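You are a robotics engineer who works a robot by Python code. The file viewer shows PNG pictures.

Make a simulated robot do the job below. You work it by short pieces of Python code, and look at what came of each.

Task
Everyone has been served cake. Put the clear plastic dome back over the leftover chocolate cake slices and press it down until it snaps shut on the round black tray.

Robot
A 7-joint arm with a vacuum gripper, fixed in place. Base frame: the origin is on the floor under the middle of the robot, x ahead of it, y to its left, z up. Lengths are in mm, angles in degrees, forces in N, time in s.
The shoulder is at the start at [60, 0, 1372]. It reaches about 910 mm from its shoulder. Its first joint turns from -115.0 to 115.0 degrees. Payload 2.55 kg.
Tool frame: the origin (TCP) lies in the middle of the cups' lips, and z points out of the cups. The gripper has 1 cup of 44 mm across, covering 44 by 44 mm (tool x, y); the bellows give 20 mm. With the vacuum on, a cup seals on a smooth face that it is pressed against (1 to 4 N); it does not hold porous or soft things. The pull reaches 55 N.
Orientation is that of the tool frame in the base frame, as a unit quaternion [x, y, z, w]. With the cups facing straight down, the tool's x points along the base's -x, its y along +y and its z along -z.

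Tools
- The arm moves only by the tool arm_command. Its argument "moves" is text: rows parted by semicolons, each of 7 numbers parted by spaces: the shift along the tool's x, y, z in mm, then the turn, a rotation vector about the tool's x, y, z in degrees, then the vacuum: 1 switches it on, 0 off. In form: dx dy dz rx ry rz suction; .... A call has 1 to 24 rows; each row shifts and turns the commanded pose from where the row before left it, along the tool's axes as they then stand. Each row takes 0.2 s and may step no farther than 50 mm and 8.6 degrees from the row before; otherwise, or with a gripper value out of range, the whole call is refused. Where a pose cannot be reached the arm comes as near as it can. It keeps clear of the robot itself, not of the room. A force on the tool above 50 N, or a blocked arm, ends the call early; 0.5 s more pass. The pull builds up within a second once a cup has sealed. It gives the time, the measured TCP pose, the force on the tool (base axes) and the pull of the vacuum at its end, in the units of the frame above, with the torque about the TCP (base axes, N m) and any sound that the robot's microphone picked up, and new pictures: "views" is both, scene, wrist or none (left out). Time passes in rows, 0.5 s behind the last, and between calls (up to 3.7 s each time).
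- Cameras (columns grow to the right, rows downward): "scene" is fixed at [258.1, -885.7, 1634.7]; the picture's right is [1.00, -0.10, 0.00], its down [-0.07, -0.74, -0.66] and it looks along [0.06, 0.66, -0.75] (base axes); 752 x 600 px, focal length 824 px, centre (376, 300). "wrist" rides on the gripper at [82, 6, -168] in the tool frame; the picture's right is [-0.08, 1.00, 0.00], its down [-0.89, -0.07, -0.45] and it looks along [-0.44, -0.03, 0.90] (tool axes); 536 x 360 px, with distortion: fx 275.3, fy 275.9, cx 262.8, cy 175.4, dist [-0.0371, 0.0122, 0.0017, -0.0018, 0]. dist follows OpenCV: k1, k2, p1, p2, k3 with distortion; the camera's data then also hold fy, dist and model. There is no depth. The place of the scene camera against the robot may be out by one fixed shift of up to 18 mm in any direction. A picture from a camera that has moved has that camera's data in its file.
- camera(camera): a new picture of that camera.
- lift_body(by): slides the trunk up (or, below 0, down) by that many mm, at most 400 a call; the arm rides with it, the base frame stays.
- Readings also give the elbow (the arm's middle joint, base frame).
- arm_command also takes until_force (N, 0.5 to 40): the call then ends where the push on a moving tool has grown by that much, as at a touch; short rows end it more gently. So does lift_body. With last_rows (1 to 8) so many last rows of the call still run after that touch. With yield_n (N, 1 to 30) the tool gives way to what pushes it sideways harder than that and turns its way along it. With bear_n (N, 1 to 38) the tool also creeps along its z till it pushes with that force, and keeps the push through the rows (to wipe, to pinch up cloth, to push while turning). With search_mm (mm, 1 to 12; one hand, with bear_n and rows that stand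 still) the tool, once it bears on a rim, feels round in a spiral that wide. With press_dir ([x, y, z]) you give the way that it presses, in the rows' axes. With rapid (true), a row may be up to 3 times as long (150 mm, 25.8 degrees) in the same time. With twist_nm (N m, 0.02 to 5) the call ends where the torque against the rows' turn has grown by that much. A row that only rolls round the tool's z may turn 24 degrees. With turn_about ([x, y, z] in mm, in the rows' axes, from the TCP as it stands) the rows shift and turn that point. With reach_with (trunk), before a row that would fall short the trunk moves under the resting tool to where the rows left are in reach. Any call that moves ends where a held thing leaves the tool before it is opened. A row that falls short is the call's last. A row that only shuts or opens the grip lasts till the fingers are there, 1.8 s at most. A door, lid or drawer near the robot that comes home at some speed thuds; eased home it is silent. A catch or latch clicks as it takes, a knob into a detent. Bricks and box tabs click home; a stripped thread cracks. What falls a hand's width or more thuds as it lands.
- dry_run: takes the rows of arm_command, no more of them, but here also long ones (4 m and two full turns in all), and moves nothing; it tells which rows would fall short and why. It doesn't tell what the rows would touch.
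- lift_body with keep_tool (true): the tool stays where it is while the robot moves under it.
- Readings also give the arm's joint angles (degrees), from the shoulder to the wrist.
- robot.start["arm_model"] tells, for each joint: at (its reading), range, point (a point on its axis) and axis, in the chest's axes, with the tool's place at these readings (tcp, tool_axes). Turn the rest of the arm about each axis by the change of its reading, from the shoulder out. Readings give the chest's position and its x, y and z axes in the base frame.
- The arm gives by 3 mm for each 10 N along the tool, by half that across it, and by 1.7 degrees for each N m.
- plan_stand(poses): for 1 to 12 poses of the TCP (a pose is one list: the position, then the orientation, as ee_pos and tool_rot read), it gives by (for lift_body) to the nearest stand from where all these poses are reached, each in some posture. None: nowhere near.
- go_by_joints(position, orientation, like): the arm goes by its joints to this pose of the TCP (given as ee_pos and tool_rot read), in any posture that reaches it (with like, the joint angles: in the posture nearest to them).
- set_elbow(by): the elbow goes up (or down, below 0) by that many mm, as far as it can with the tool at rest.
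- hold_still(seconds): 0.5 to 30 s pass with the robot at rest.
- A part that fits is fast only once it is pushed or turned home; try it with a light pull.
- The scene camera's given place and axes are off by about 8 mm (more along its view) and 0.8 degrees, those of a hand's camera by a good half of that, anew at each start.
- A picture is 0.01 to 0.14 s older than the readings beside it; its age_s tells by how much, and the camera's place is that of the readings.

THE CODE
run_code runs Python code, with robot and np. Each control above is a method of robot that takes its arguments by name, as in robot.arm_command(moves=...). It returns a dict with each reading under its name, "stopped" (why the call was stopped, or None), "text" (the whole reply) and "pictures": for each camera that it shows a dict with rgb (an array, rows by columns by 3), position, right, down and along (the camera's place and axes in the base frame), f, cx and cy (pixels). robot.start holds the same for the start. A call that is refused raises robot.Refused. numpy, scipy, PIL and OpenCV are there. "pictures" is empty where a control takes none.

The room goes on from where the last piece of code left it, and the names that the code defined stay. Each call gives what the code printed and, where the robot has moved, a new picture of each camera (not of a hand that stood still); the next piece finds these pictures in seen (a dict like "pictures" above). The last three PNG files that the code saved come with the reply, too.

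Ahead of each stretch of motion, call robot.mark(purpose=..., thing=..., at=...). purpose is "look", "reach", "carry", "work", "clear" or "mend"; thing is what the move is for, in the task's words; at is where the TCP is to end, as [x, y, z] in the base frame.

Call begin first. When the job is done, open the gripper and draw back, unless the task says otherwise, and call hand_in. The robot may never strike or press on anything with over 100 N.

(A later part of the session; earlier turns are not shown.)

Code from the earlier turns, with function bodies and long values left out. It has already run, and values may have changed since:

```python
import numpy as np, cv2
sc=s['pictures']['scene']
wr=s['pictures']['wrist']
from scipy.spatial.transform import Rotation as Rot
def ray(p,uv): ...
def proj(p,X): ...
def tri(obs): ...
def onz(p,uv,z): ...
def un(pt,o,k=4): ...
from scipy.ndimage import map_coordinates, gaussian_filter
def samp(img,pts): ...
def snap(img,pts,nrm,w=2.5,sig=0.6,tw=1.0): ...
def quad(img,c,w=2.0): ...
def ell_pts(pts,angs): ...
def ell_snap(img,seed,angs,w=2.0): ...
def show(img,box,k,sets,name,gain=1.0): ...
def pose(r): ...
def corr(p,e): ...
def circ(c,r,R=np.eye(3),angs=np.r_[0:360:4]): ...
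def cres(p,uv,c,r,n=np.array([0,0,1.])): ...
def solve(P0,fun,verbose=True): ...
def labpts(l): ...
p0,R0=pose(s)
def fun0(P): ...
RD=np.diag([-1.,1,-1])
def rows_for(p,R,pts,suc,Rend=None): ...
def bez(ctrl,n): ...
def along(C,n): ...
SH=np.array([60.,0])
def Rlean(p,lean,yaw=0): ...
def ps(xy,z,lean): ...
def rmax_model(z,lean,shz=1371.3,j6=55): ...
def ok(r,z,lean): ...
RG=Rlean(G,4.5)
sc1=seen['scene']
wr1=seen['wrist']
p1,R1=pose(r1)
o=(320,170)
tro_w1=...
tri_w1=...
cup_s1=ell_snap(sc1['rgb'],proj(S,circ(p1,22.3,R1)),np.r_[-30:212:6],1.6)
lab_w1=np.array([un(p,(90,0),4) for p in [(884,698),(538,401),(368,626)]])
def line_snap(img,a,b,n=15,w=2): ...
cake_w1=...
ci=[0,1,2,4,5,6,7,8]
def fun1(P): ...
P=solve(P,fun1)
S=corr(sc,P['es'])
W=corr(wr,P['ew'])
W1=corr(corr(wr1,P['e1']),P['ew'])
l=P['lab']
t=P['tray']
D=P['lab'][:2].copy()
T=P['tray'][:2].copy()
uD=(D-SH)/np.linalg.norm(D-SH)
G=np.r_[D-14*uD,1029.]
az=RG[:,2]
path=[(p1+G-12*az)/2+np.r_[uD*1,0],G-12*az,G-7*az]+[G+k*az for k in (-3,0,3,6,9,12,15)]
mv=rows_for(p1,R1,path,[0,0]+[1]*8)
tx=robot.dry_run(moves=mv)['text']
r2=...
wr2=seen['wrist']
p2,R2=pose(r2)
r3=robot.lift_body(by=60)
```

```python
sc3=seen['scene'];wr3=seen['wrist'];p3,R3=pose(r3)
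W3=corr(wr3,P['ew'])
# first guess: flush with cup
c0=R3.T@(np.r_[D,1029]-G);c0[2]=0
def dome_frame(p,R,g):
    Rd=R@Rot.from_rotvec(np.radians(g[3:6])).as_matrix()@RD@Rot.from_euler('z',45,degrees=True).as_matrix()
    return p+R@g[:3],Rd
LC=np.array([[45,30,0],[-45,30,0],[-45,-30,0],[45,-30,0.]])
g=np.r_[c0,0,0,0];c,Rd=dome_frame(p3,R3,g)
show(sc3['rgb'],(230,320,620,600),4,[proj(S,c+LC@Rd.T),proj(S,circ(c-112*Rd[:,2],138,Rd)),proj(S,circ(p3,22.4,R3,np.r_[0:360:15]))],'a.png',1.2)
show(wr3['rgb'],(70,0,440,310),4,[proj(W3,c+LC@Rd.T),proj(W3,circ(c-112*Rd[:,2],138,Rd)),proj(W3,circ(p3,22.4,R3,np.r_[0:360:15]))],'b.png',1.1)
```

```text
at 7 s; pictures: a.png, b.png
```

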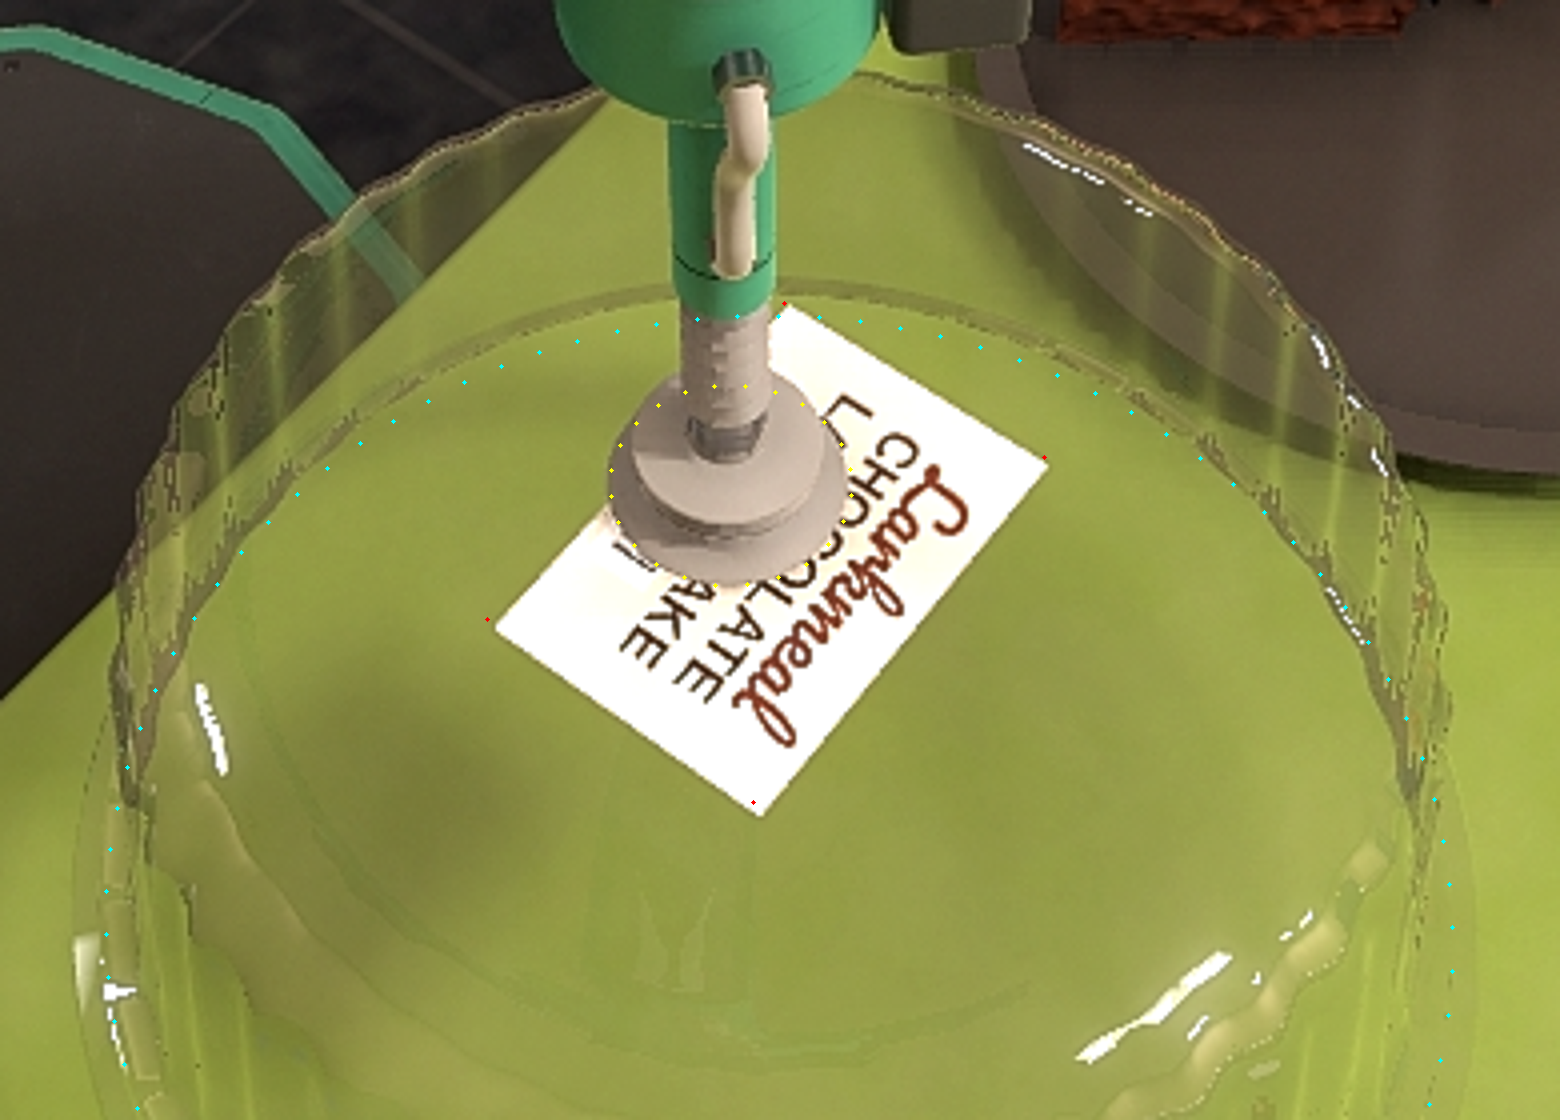

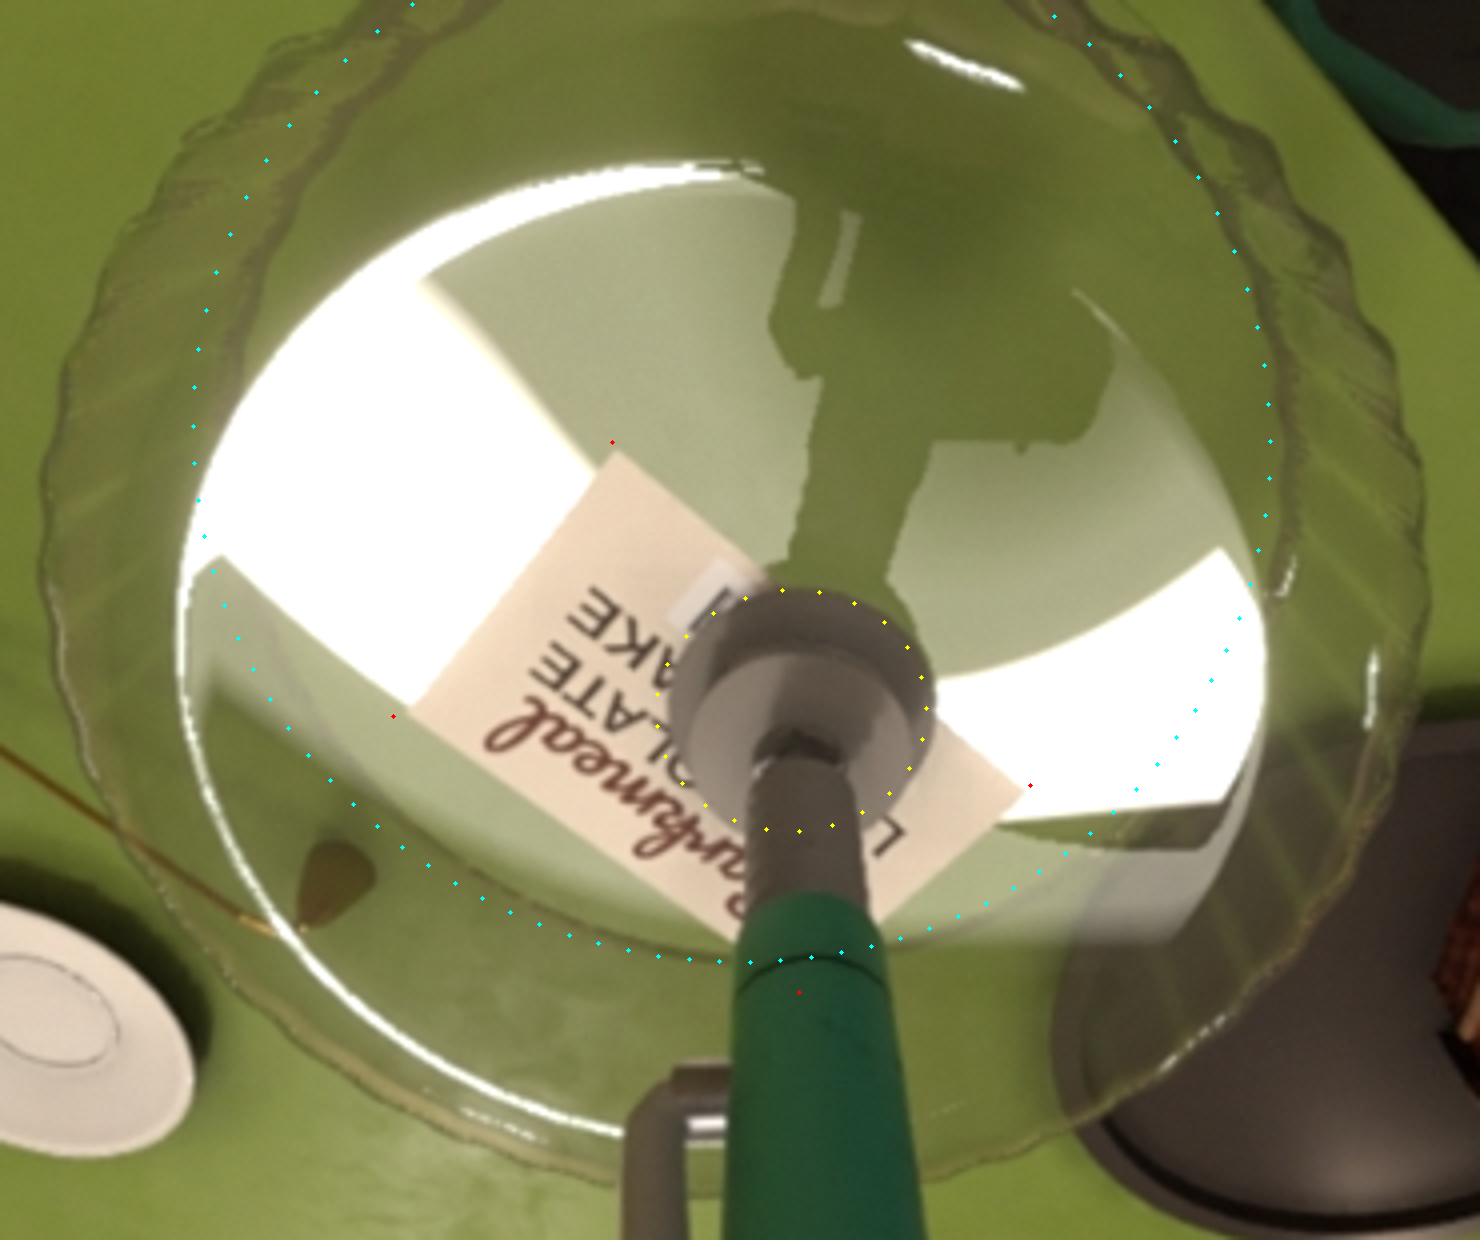

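```python
for w_,p_,R_ in [(wr,p0,R0),(wr1,p1,R1),(wr2,p2,R2),(wr3,p3,R3)]:
    print((R_.T@(w_['position']-p_)).round(2),(R_.T@w_['along']).round(4),(R_.T@w_['right']).round(4))
def ridge(img,seed,angs,w=4,tl=4):
    Pp,n=ell_pts(seed,angs);G_=gaussian_filter(img[...,1].astype(float),0.8);out=[]
    tt=np.arange(-w,w+.01,.2)
    for p,nn in zip(Pp,n):
        if not(4<p[0]<img.shape[1]-4 and 4<p[1]<img.shape[0]-4):continue
        tg=np.array([-nn[1],nn[0]])
        q=p+tt[:,None,None]*nn+np.arange(-tl,tl+.1,1)[None,:,None]*tg
        v=map_coordinates(G_,[q[...,1],q[...,0]],order=1,mode='nearest').mean(1)
        if abs(v[0]-v[-1])>22:continue
        v=np.linspace(v[0],v[-1],len(v))-v
        if v.max()<2.5:continue
        ww=np.clip(v-0.5*v.max(),0,None);out.append(p+nn*(ww@tt)/ww.sum())
    return np.array(out)
ring_s0=ridge(sc['rgb'],proj(S,circ([*D,918],138)),np.r_[200:340:4])
ring_w0=ridge(wr['rgb'],proj(W,circ([*D,917],138)),np.r_[25:85:4,140:185:5],3)
ring_w1=ridge(wr1['rgb'],proj(W1,circ([*D,917],138)),np.r_[-60:20:4,98:150:4,186:240:4],5)
o=(70,0)
ring_w3=ridge(wr3['rgb'],[un(p,o) for p in [(420,55),(300,185),(235,350),(285,680),(480,880),(700,955),(1000,912),(1120,830),(1290,500),(1275,310),(1175,125),(1050,20)]],np.r_[-56:12:4,50:76:4,96:126:4,144:160:4,190:236:4],6)
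out_w3=ridge(wr3['rgb'],[un(p,o) for p in [(280,50),(130,230),(45,480),(80,750),(230,975),(500,1160),(1000,1160),(1290,940),(1428,600),(1390,350),(1260,130)]],np.r_[0:360:3],5,3)
out_w1=ridge(wr1['rgb'],[un(p,(90,0)) for p in [(250,70),(110,250),(58,500),(130,750),(300,935),(550,1055),(900,1025),(1170,775),(1232,510),(1195,310)]],np.r_[0:360:3],5,3)
o=(230,320)
ring_s3=ridge(sc3['rgb'],[un(p,o) for p in [(135,770),(200,590),(350,420),(550,318),(800,285),(1050,352),(1250,490),(1370,660),(1412,780),(1440,950),(110,950)]],np.r_[198:255:4,274:342:4],5)
lab_s3=np.array([un(p,o) for p in [(789,303),(494,626),(760,816),(1049,465)]])
lab_w3=np.array([un(p,(70,0)) for p in [(1026,792),(616,449),(410,708)]])
cup_s3=ell_snap(sc3['rgb'],proj(S,circ(p3,22.3,R3))+[-.7,-.7],np.r_[-30:212:6],1.6)
show(sc3['rgb'],(230,320,620,600),3,[ring_s3,lab_s3,cup_s3],'a.png',1.2)
show(wr3['rgb'],(70,0,440,310),3,[ring_w3,out_w3,lab_w3],'b.png',1.1)
show(wr1['rgb'],(70,0,440,310),3,[ring_w1,out_w1,lab_w1],'c.png',1.1)
```

```text
[  82.79    6.07 -168.9 ] [-0.443  -0.0363  0.8957] [-8.130e-02  9.967e-01  2.000e-04]
[  81.81    7.38 -169.21] [-0.4428 -0.0336  0.896 ] [-7.70e-02  9.97e-01 -5.00e-04]
[  83.83    5.98 -168.88] [-0.4457 -0.0339  0.8945] [-0.0788  0.997  -0.0013]
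[  83.      6.73 -167.39] [-0.4463 -0.0352  0.8942] [-7.78e-02  9.97e-01  3.00e-04]
at 7 s; pictures: a.png, b.png, c.png
```

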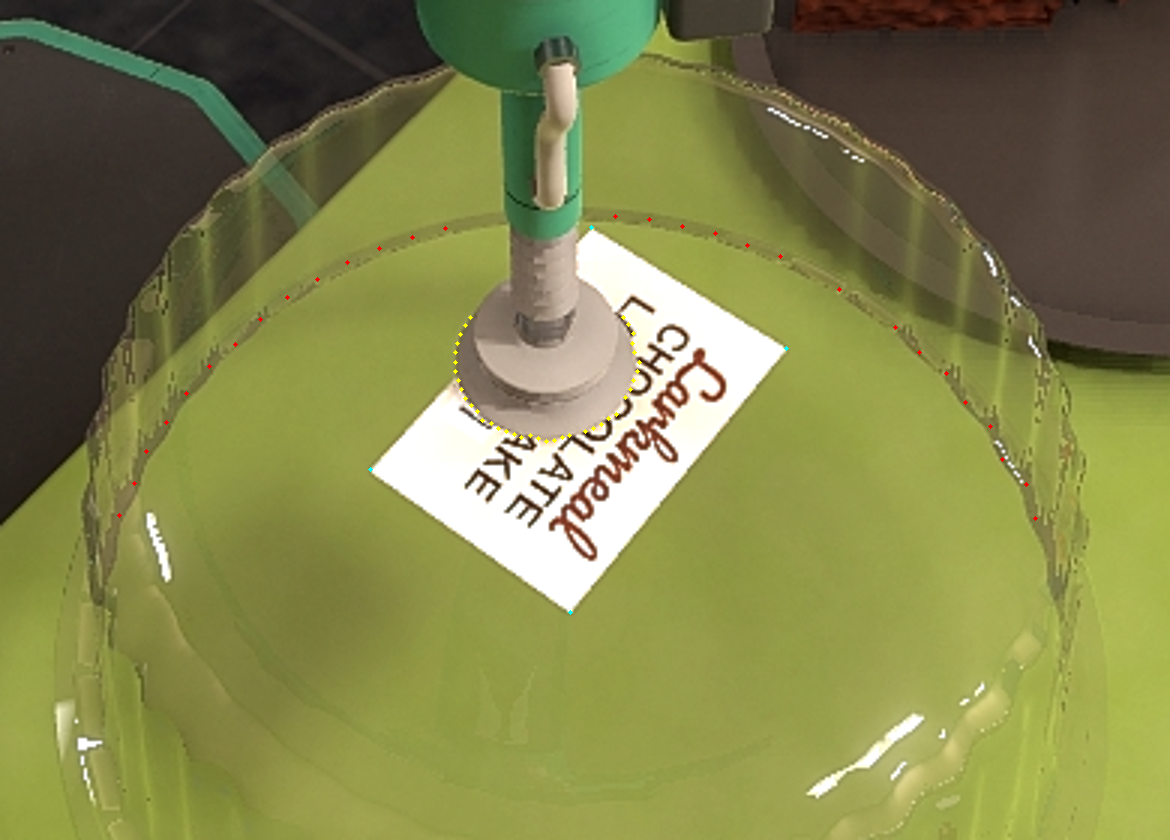

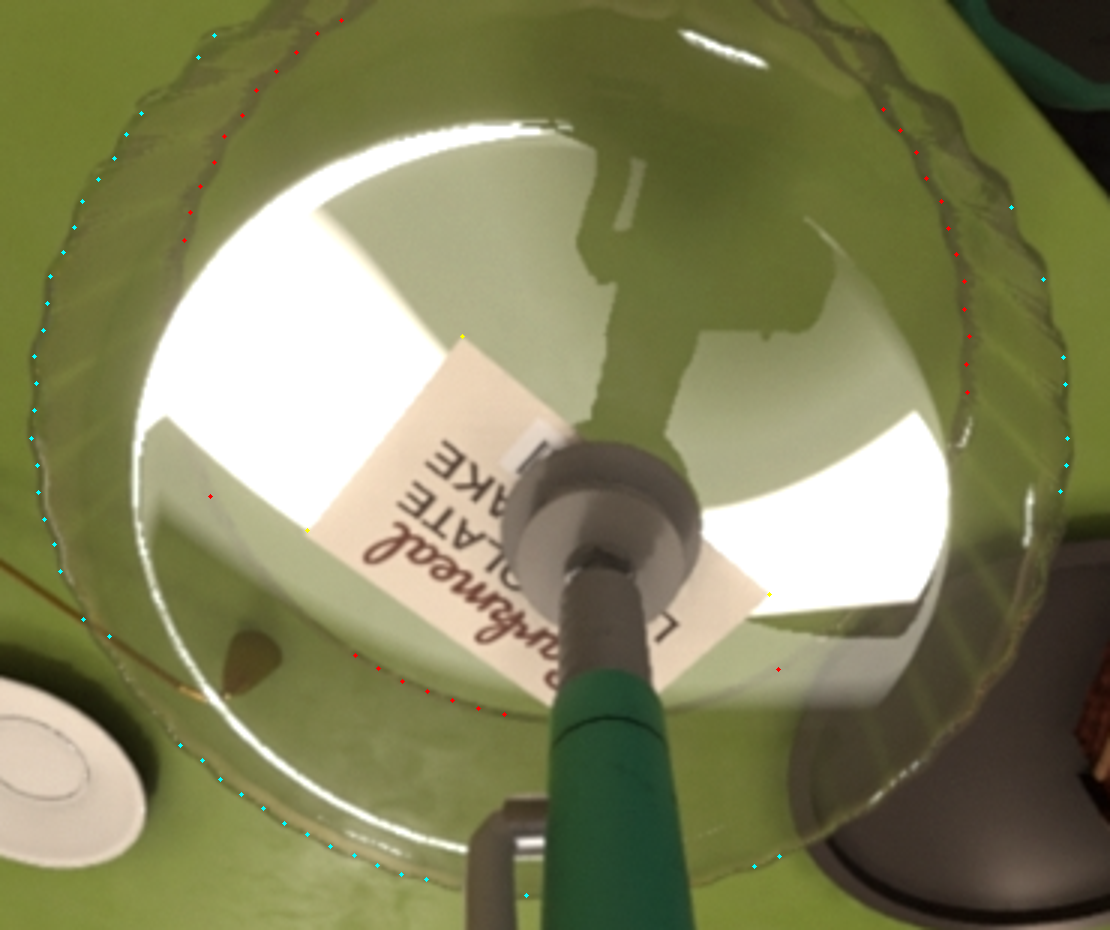

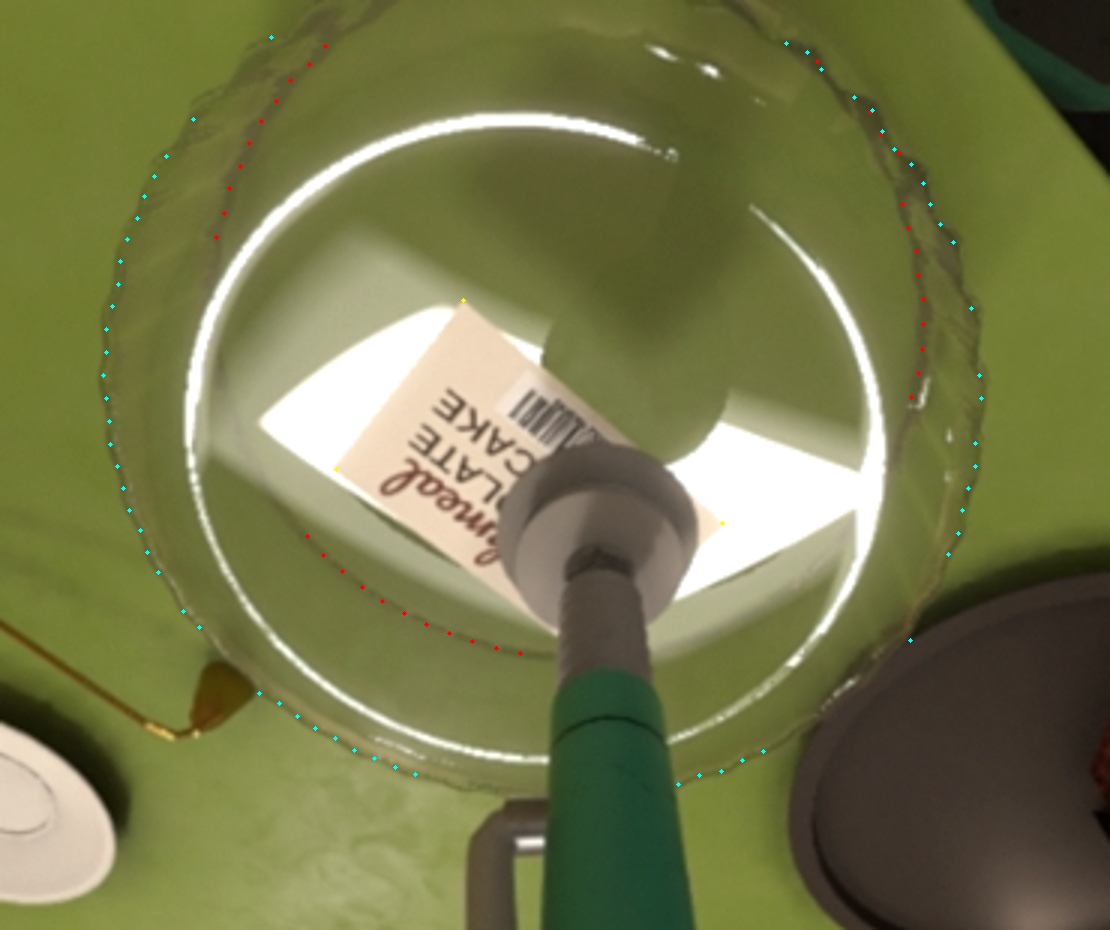

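```python
def fun2(P):
    o=fun1(P);S=corr(sc,P['es']);W=corr(wr,P['ew']);W1=corr(corr(wr1,P['e1']),P['ew']);l=P['lab']
    o['lw1']=o['lw1']/2.5
    ez=np.array([0,0,1.]);rg=P['ring'];ou=P['out']
    o['rs0']=cres(S,ring_s0,l[:3]-rg[0]*ez,rg[1])/1.2;o['rw0']=cres(W,ring_w0,l[:3]-rg[0]*ez,rg[1])/1.2;o['rw1']=cres(W1,ring_w1,l[:3]-rg[0]*ez,rg[1])/1.5
    o['ow1']=cres(W1,out_w1,l[:3]-ou[0]*ez,ou[1])/2.5
    return o
P['ring']=np.array([112,138.]);P['out']=np.array([20,127.])
P=solve(P,fun2)
S=corr(sc,P['es']);t=P['tray']
def dframe(d): return d[:3],Rot.from_rotvec(np.radians([d[3],d[4],0])).as_matrix()@Rot.from_euler('z',d[5],degrees=True).as_matrix()
def fit3(Q):
    c,Rd=dframe(Q['d']);n=Rd[:,2];W3=corr(corr(wr3,Q['e']),P['ew']);rg=P['ring'];ou=P['out']
    return dict(e=Q['e']/[.7,.7,.7,.1,.1,.1],ls=(proj(S,c+LC@Rd.T)-lab_s3)/.5,lw=(proj(W3,c+LC[:3]@Rd.T)-lab_w3)/1.2,
      rs=cres(S,ring_s3,c-rg[0]*n,rg[1],n)/1.2,rw=cres(W3,ring_w3,c-rg[0]*n,rg[1],n)/1.5,ow=cres(W3,out_w3,c-ou[0]*n,ou[1],n)/3)
Q3=solve(dict(d=np.array([310,-580,1093,0,0,45.]),e=np.zeros(6)),fit3)
c3,Rd3=dframe(Q3['d'])
camT=np.mean([R_.T@(w_['position']-p_) for w_,p_,R_ in [(wr,p0,R0),(wr1,p1,R1),(wr2,p2,R2),(wr3,p3,R3)]],0)
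def camB(w):
    B=np.stack([w['right'],w['down'],w['along']],1);U,_,V=np.linalg.svd(B);return U@V
camR=Rot.from_matrix([R_.T@camB(w_) for w_,R_ in [(wr,R0),(wr1,R1),(wr2,R2),(wr3,R3)]]).mean().as_matrix()
def pose_cam(w):
    R=camB(w)@camR.T;return w['position']-R@camT,R
def pose2(r,w):
    a,A=pose(r);b,B=pose_cam(w);return (a+b)/2,Rot.from_matrix([A,B]).mean().as_matrix()
print(pose_cam(wr1)[0],pose_cam(wr3)[0])
p3,R3=pose2(r3,wr3)
gT=R3.T@(c3-p3);gR=R3.T@Rd3
print('dome in tool',gT,'normal',gR[:,2],np.degrees(np.arccos(-gR[2,2])),'base normal',Rd3[:,2],-R3[:,2])
# neighbour tray
for a,b in [((677,172),None)]: pass
for z in (925,950,975): print(z,np.linalg.norm(onz(S,[[656,190],[658,200],[665,207],[700,226],[750,252]],z)[:,:2]-t[:2],axis=1).round())
```

```text
es [-15.53   5.66   8.37  -0.68   0.34   0.61] +- [1.11 1.27 0.62 0.1  0.1  0.04]
ew [-4.67 -2.58  4.46  0.06  0.45 -0.18] +- [0.34 0.44 0.98 0.08 0.1  0.11]
lab [ 310.39 -579.57 1028.54   45.     90.21   60.3 ] +- [0.24 0.47 1.11 0.13 0.27 0.24]
tray [ 543.63 -345.95  924.38  138.    125.8 ] +- [0.91 1.1  1.61 0.34 0.31]
cup [22.44  0.68] +- [0.08 0.71]
e1 [-0.82 -0.33 -0.05  0.06 -0.2   0.05] +- [0.68 0.43 0.46 0.06 0.1  0.07]
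ring [105.74 134.51] +- [1.37 0.73]
out [  8.69 120.62] +- [1.36 0.73]
{'ps': 1.14, 'pw': 1.08, 'pc': 1.06, 'cs': 0.2, 'cw': 0.2, 'ls': 0.09, 'lw': 0.57, 'to': 0.29, 'ti': 0.2, 'tw': 0.31, 'ks': 0.34, 'kw': 0.45, 'p1': 1.3, 'cs1': 0.49, 'lw1': 0.77, 'to1': 0.28, 'ti1': 0.21, 'kw1': 0.25, 'rs0': 0.87, 'rw0': 0.23, 'rw1': 0.73, 'ow1': 0.5}
d [ 309.58 -576.56 1090.92   -1.26   -1.51   45.  ] +- [0.2  0.44 0.71 0.12 0.12 0.2 ]
e [ 0.47 -0.66 -0.39  0.15  0.04  0.  ] +- [0.57 0.6  0.61 0.12 0.09 0.1 ]
{'e': 0.83, 'ls': 0.43, 'lw': 0.62, 'rs': 0.69, 'rw': 0.43, 'ow': 0.39}
[ 303.32531632 -558.32122705 1066.70551018] [ 303.12544384 -564.25157548 1092.45874465]
dome in tool [ -6.4762641  -12.10758435   3.10695974] normal [-0.00655408 -0.04653754 -0.99889504] 2.693710079361037 base normal [-0.02639816  0.02190174  0.99941155] [-0.03295367  0.06839545  0.99711389]
925 [253. 235. 227. 220. 230.]
950 [222. 205. 197. 192. 205.]
975 [191. 174. 167. 164. 181.]
at 7 s; pictures: none, as the robot has not moved
```

```python
T=P['tray'][:2].copy();uT=(T-SH)/np.linalg.norm(T-SH)
RdT=Rot.from_euler('z',45+31,degrees=True).as_matrix()
RT=RdT@gR.T
def tcp_for(c): return np.array(c)-RT@gT
E=tcp_for([*T,1068]);print(E,RT[:,2],uT)
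def bz(ctrl,n=200):
    from math import comb
    ctrl=np.array(ctrl,float);m=len(ctrl)-1;t=np.linspace(0,1,n)
    return sum(comb(m,i)*((1-t)**(m-i)*t**i)[:,None]*ctrl[i] for i in range(m+1))
dv=np.r_[(E-p3)[:2],0];dv/=np.linalg.norm(dv);ZT=1142
A=np.r_[(p3+110*dv)[:2],ZT];B=np.r_[(E-40*dv)[:2],ZT];Cn=np.r_[E[:2],ZT];Dn=np.r_[E[:2],ZT-36]
C=np.vstack([bz([p3,np.r_[(p3+35*dv)[:2],ZT],A]),bz([A,B]),bz([B,Cn,Dn]),bz([Dn,E])])
path=along(C,20)
print(np.linalg.norm(np.diff(np.vstack([p3,path]),axis=0),axis=1).round(1))
mv=rows_for(p3,R3,path[:13],1,RT)+'; '+rows_for(path[12],RT,path[13:],1)
tx=robot.dry_run(moves=mv)['text'];print(tx)
if 'every row' in tx:
    robot.mark(purpose='carry',thing='clear plastic dome',at=[float(v) for v in tcp_for([*T,1038])])
    r4=robot.arm_command(moves=mv,views='both');print(r4['text'],E)
```

```text
[ 531.7523392  -338.8146227  1070.49762352] [ 0.02962143 -0.03648657 -0.99889504] [ 0.81333644 -0.58179364]
[ 2.4  7.2 11.8 16.1 20.  23.5 26.3 28.5 30.  30.8 30.8 30.  28.5 26.3
 22.9 19.8 16.1 11.8  7.2  2.4]
every row is in reach
clock: 11.7
ee_pos: [530.4, -340.6, 1069.6]
tool_rot: [-0.264, 0.964, -0.024, 0.008]
contact_force: [0.1, -0.3, 0.1]
torque: [0.03, 0.03, -0.02]
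pull: 55.2
joint angles: [35.4, 66.5, 4.4, 58.1, -1.4, 48.4, -65.2]
elbow: [308.5, -177.2, 1509.7]
joints allow a turn about the tool's z of: [230.0, -100.0]
trunk travel left (down, up): [-984.0, 6.0]
chest position: [-3.5, 3.2, 1431.3]
chest axes: [[1.0, 0.0, 0.0026], [0.0, 1.0, -0.0022], [-0.0026, 0.0022, 1.0]] [ 531.7523392  -338.8146227  1070.49762352]
at 12 s; pictures: scene, wrist
```

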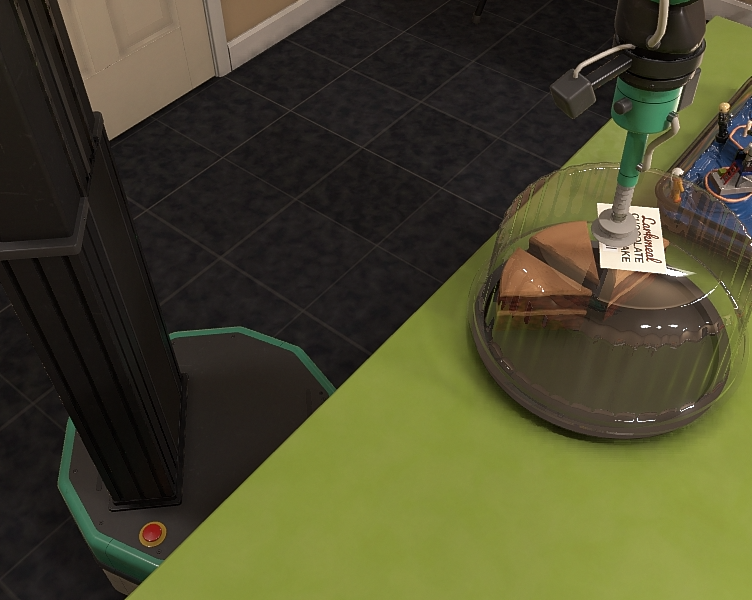

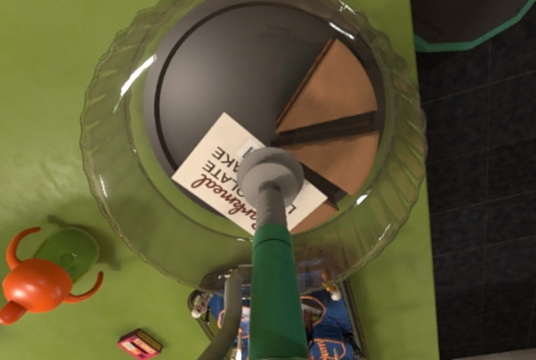

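```python
sc4=seen['scene'];wr4=seen['wrist'];p4,R4=pose2(r4,wr4);print(pose_cam(wr4)[0],p4)
W4=corr(wr4,P['ew']);c=p4+R4@gT;Rd=R4@gR;rg=P['ring'];t=P['tray'];print(c,Rd[:,2])
show(sc4['rgb'],(450,150,752,460),4,[proj(S,c+LC@Rd.T),proj(S,circ(c-rg[0]*Rd[:,2],rg[1],Rd))],'a.png',1.4)
show(wr4['rgb'],(70,0,440,310),4,[proj(W4,c+LC@Rd.T),proj(W4,circ(c-rg[0]*Rd[:,2],rg[1],Rd)),proj(W4,circ(t[:3],t[3])),proj(W4,circ(t[:3],t[4]))],'b.png',1.5)
```

```text
[ 531.31065177 -338.57037408 1068.64696076] [ 530.85532589 -339.58518704 1069.12348038]
[ 542.68302655 -346.81707217 1066.6751894 ] [-2.16867806e-04  6.47394952e-03  9.99979020e-01]
at 12 s; pictures: a.png, b.png
```

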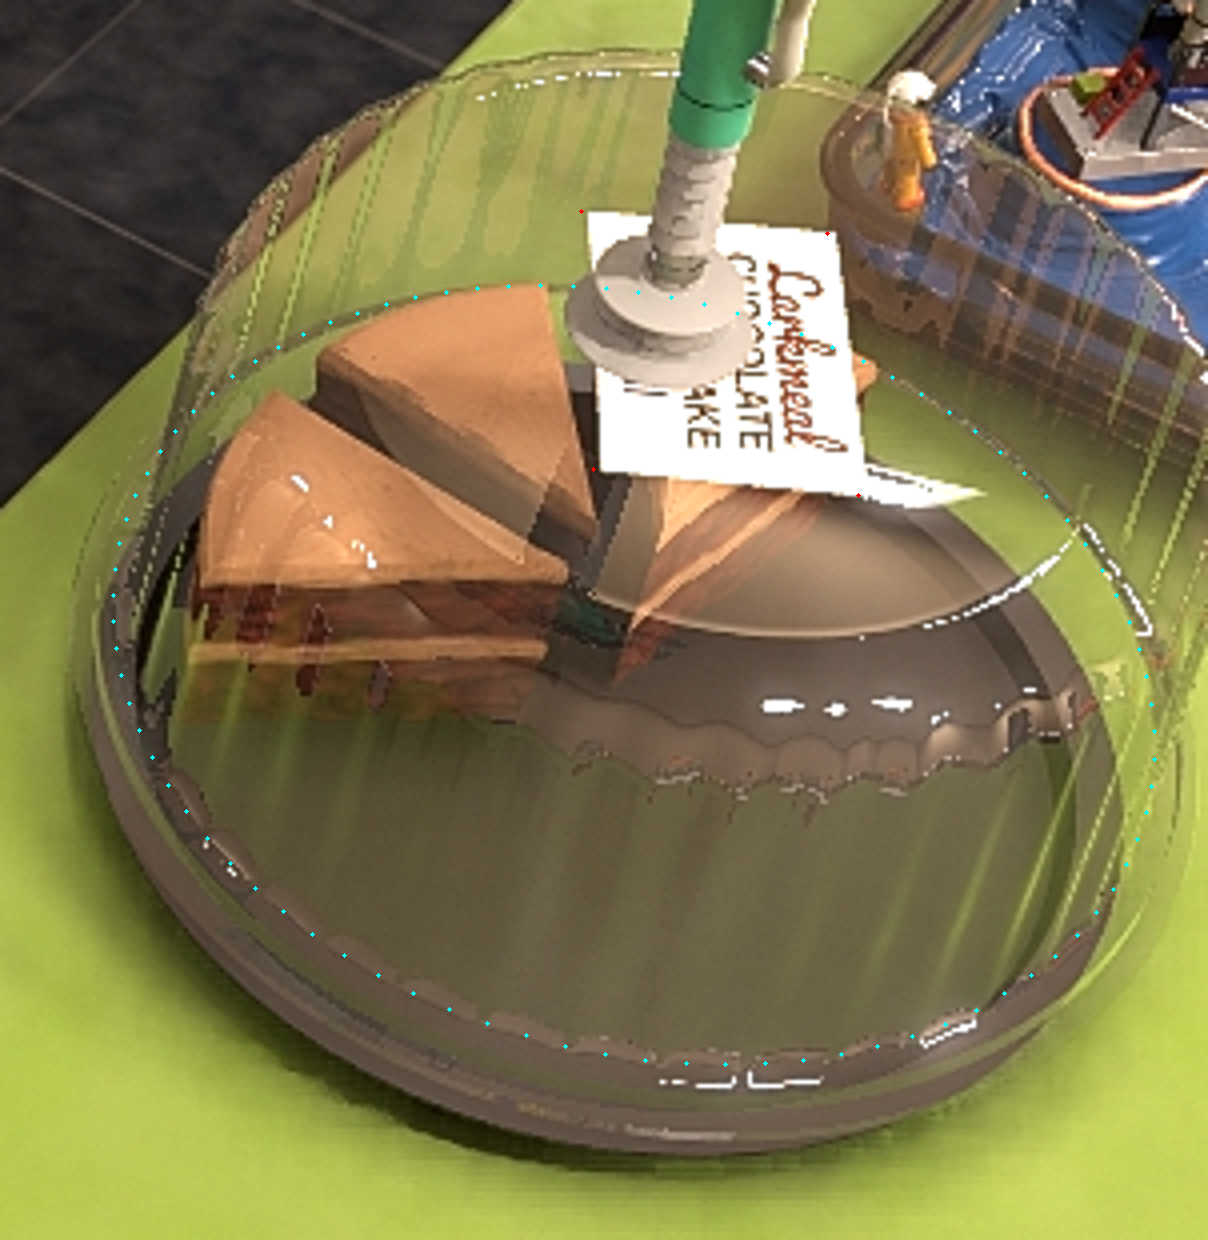

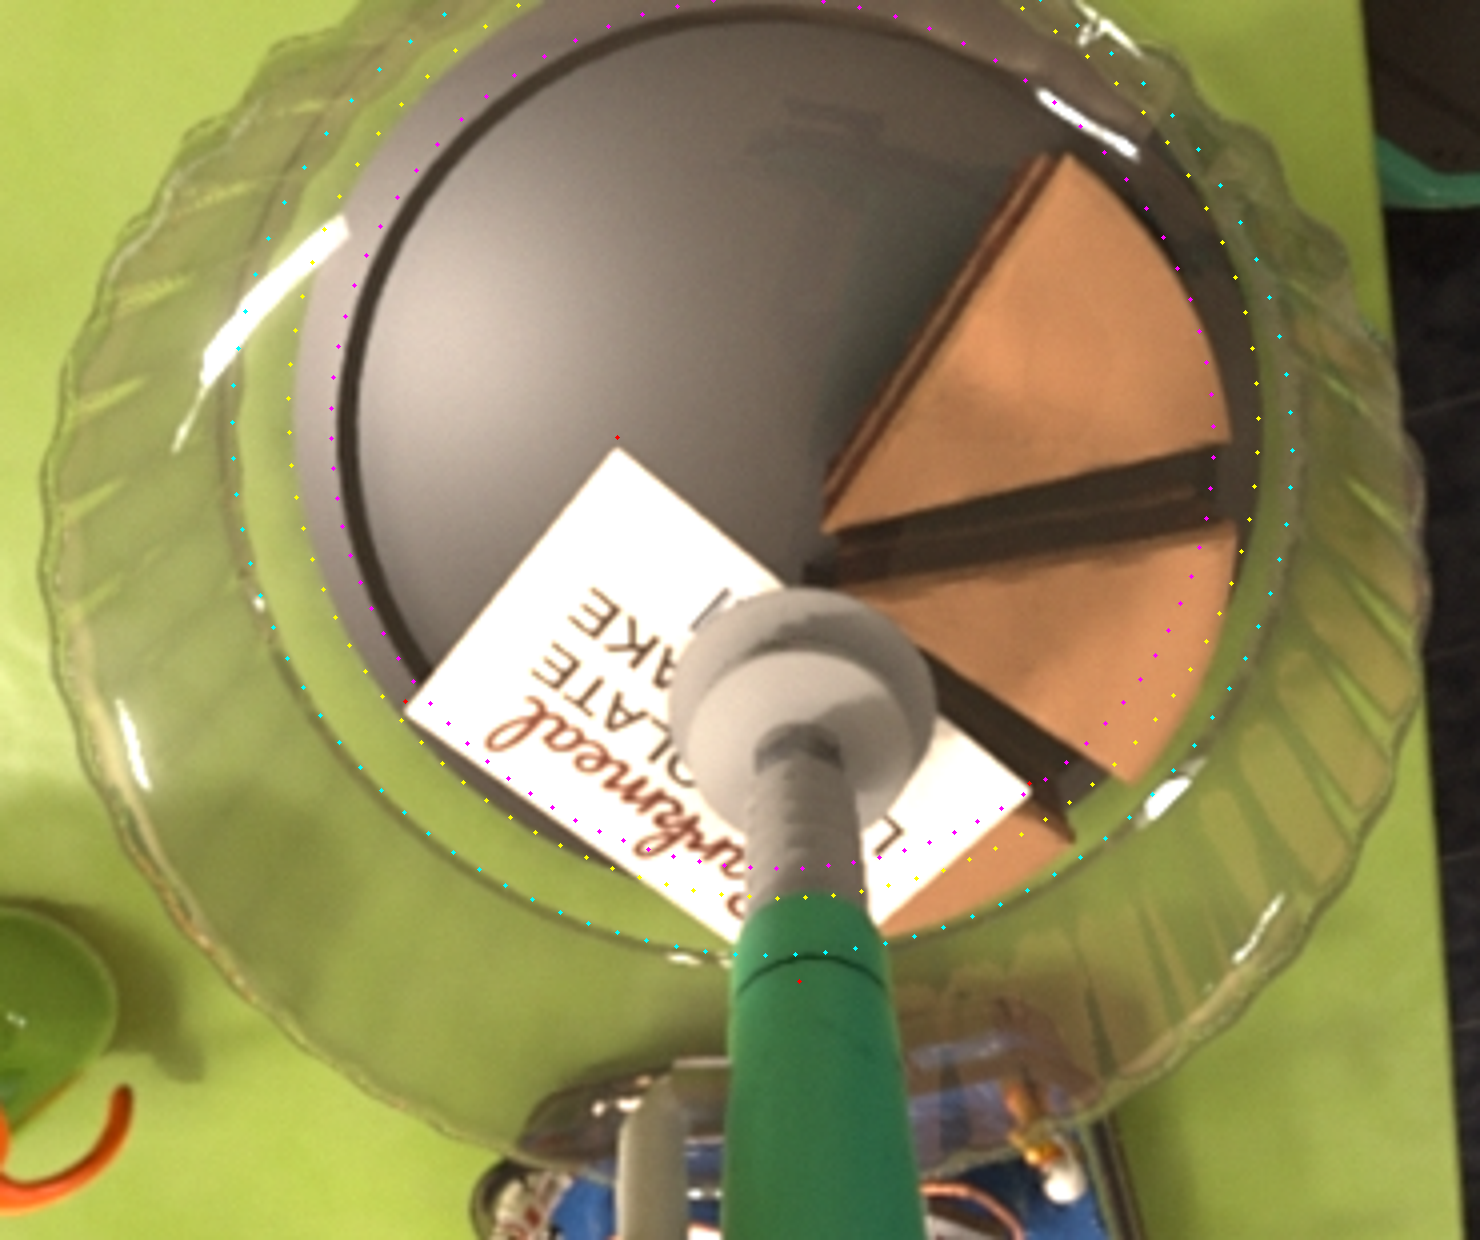

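```python
o=(70,0)
ring_w4=ridge(wr4['rgb'],ring_w3,np.r_[-50:36:4,50:72:4,102:156:4,166:186:4,212:236:4],5)
tro_w4=ell_snap(wr4['rgb'],[un(p,o) for p in [(530,3),(400,115),(305,310),(295,470),(330,595),(395,705),(480,798),(600,865),(1090,797),(1245,560),(1262,420),(1240,270)]],np.r_[110:134:4,144:196:3,208:240:3,-20:16:3],1.6)
tri_w4=ell_snap(wr4['rgb'],[un(p,o) for p in [(760,4),(620,25),(490,100),(390,220),(338,400),(360,560),(415,680),(880,15),(1218,450),(800,872)]],np.r_[146:280:3],1.3)
lab_s4=np.array([un(p,(450,150)) for p in [(587,211),(601,471),(867,497),(835,233)]])
def fit4(Q):
    c,Rd=dframe(Q['d']);n=Rd[:,2];W_=corr(corr(wr4,Q['e']),P['ew']);rg=P['ring'];ou=P['out'];t=P['tray']
    return dict(e=Q['e']/[1.5,1.5,1.5,.15,.15,.15],ls=(proj(S,c+LC@Rd.T)-lab_s4)/.7,lw=(proj(W_,c+LC[:3]@Rd.T)-lab_w3)/1.2,
      rw=cres(W_,ring_w4,c-rg[0]*n,rg[1],n)/1.5,ow=cres(W_,out_w3,c-ou[0]*n,ou[1],n)/3,to=cres(W_,tro_w4,t[:3],t[3])/.8,ti=cres(W_,tri_w4,t[:3],t[4])/.8)
Q4=solve(dict(d=np.array([543,-346,1067,0,0,76.]),e=np.zeros(6)),fit4)
c4,Rd4=dframe(Q4['d']);rim=c4-115*Rd4[:,2];print('rim centre',rim,'tray',t[:3],'off',rim-t[:3])
show(wr4['rgb'],(70,0,440,310),3,[ring_w4,tro_w4,tri_w4,out_w3,lab_w3],'b.png',1.3)
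```

```text
d [ 5.43990e+02 -3.47710e+02  1.06716e+03 -1.20000e-01 -3.30000e-01
  7.57100e+01] +- [0.34 0.4  0.42 0.2  0.18 0.33]
e [-1.08 -0.71 -0.29  0.09 -0.06 -0.03] +- [0.73 0.7  0.32 0.12 0.12 0.14]
{'e': 0.47, 'ls': 0.24, 'lw': 0.64, 'rw': 0.84, 'ow': 0.36, 'to': 0.18, 'ti': 0.14}
rim centre [ 544.64946676 -347.94875097  952.16557519] tray [ 543.62922554 -345.94836239  924.37752055] off [ 1.02024122 -2.00038858 27.78805464]
at 12 s; pictures: b.png
```

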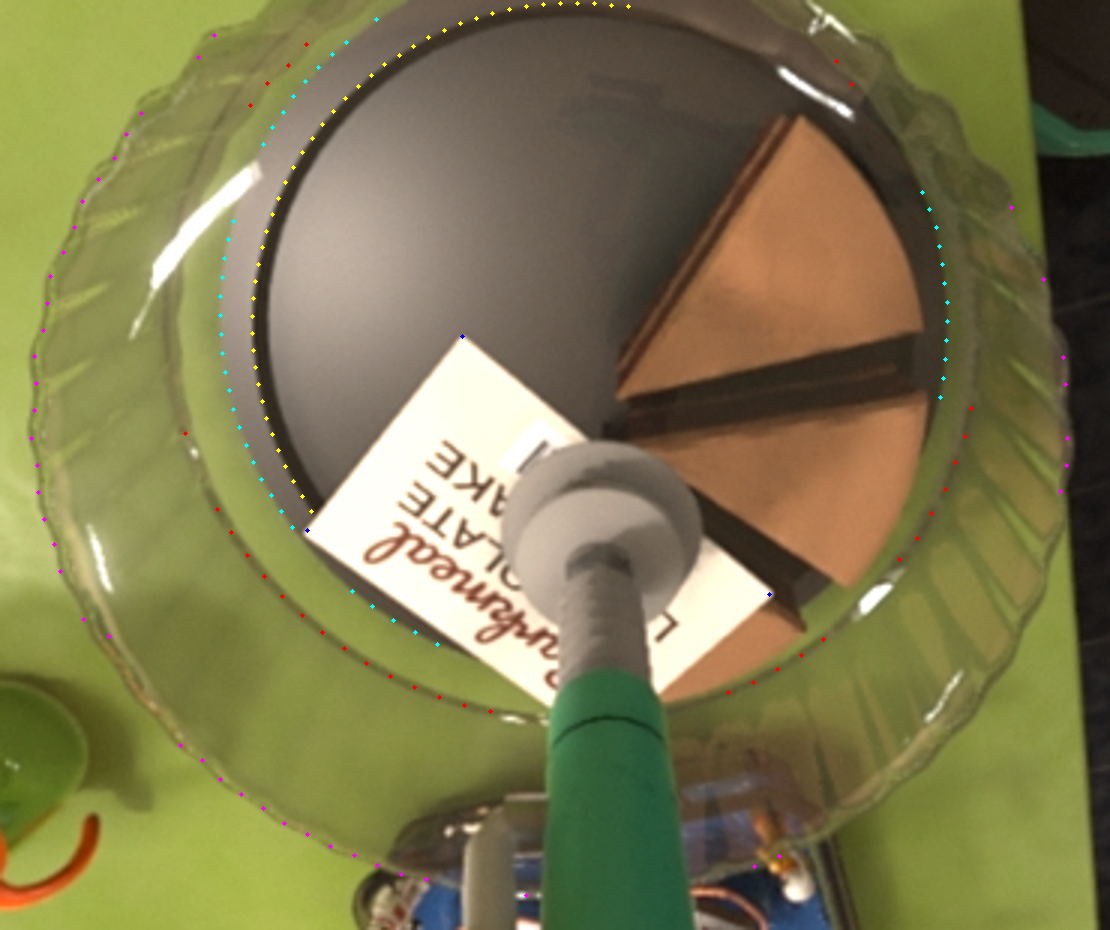

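```python
cor=np.array([-0.9,1.9,0])
path=[p4+0.6*cor+[0,0,-8],p4+cor+[0,0,-16],p4+cor+[0,0,-20]]+[p4+cor+[0,0,-20-2.5*k] for k in range(1,13)]
mv=rows_for(p4,R4,path,1)
tx=robot.dry_run(moves=mv)['text'];print(tx)
if 'every row' in tx:
    robot.mark(purpose='carry',thing='clear plastic dome',at=[float(v) for v in p4+cor+[0,0,-30]])
    r5=robot.arm_command(moves=mv,until_force=4,views='both');print(r5['text'])
```

```text
every row is in reach
clock: 14.5
ee_pos: [531.4, -338.7, 1037.6]
tool_rot: [-0.265, 0.964, -0.024, 0.009]
contact_force: [-0.1, -1.0, 0.6]
torque: [0.11, 0.02, 0.0]
pull: 54.8
joint angles: [35.3, 70.6, 4.8, 55.4, -1.2, 46.6, -65.1]
elbow: [311.8, -176.4, 1489.6]
joints allow a turn about the tool's z of: [230.0, -100.0]
trunk travel left (down, up): [-983.0, 7.0]
chest position: [-3.5, 3.1, 1431.3]
chest axes: [[1.0, 0.0, 0.0026], [0.0, 1.0, -0.0021], [-0.0026, 0.0021, 1.0]]
stopped in row 11: the force on the tool changed by as much as was asked; the commanded pose now lies on the row's line, as far along as the tool got
at 15 s; pictures: scene, wrist
```

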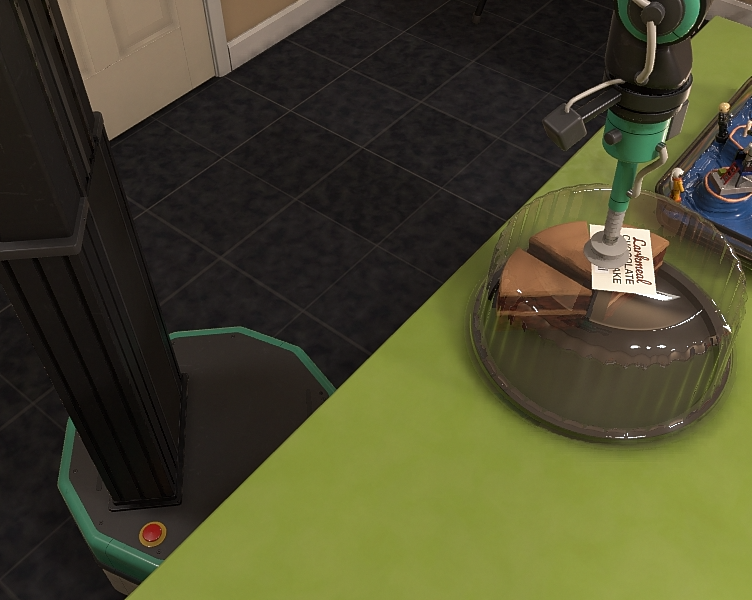

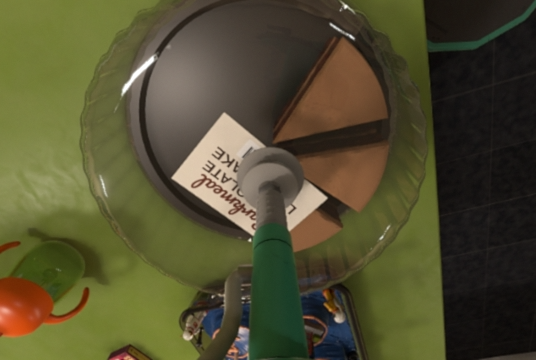

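```python
sc5=seen['scene'];wr5=seen['wrist'];p5,R5=pose2(r5,wr5);print(pose_cam(wr5)[0],p5)
def lab_scene(img,guess):
    # three free edges + corners by subpixel line snapping
    c=np.array(guess,float);spans=[(.7,.95),(.08,.92),(.08,.92),(.05,.4)]
    for it in range(2):
        L=[]
        for i in range(4):
            a,b=c[i],c[(i+1)%4];q=line_snap(img,a+spans[i][0]*(b-a),a+spans[i][1]*(b-a),15,2.5)
            if i==0:q=np.vstack([q,line_snap(img,a+.03*(b-a),a+.14*(b-a),6,2.5)])
            if i==3:q=np.vstack([q,line_snap(img,a+.8*(b-a),a+.95*(b-a),6,2.5)])
            vx,vy,x0,y0=cv2.fitLine(q.astype(np.float32),cv2.DIST_HUBER,0.3,0.01,0.01).ravel()
            L.append(np.array([-vy,vx,vy*x0-vx*y0],float))
        c=np.array([(lambda h:h[:2]/h[2])(np.cross(L[i-1],L[i])) for i in range(4)])
    return c
c=c4+(p5-p4);ls5=lab_scene(sc5['rgb'],proj(S,c+LC@Rd4.T));print(c,onz(S,ls5,c[2]).mean(0),t[:3])
show(sc5['rgb'],(450,170,752,460),5,[],'a.png',1.5)
show(wr5['rgb'],(90,0,430,290),4,[],'b.png',1.8)
```

```text
[ 531.90076216 -337.98083823 1038.8035506 ] [ 531.65038108 -338.34041912 1038.2017753 ]
[ 544.78759017 -346.46341387 1036.24174212] [ 543.08143999 -346.65961    1036.24174212] [ 543.62922554 -345.94836239  924.37752055]
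at 15 s; pictures: a.png, b.png
```

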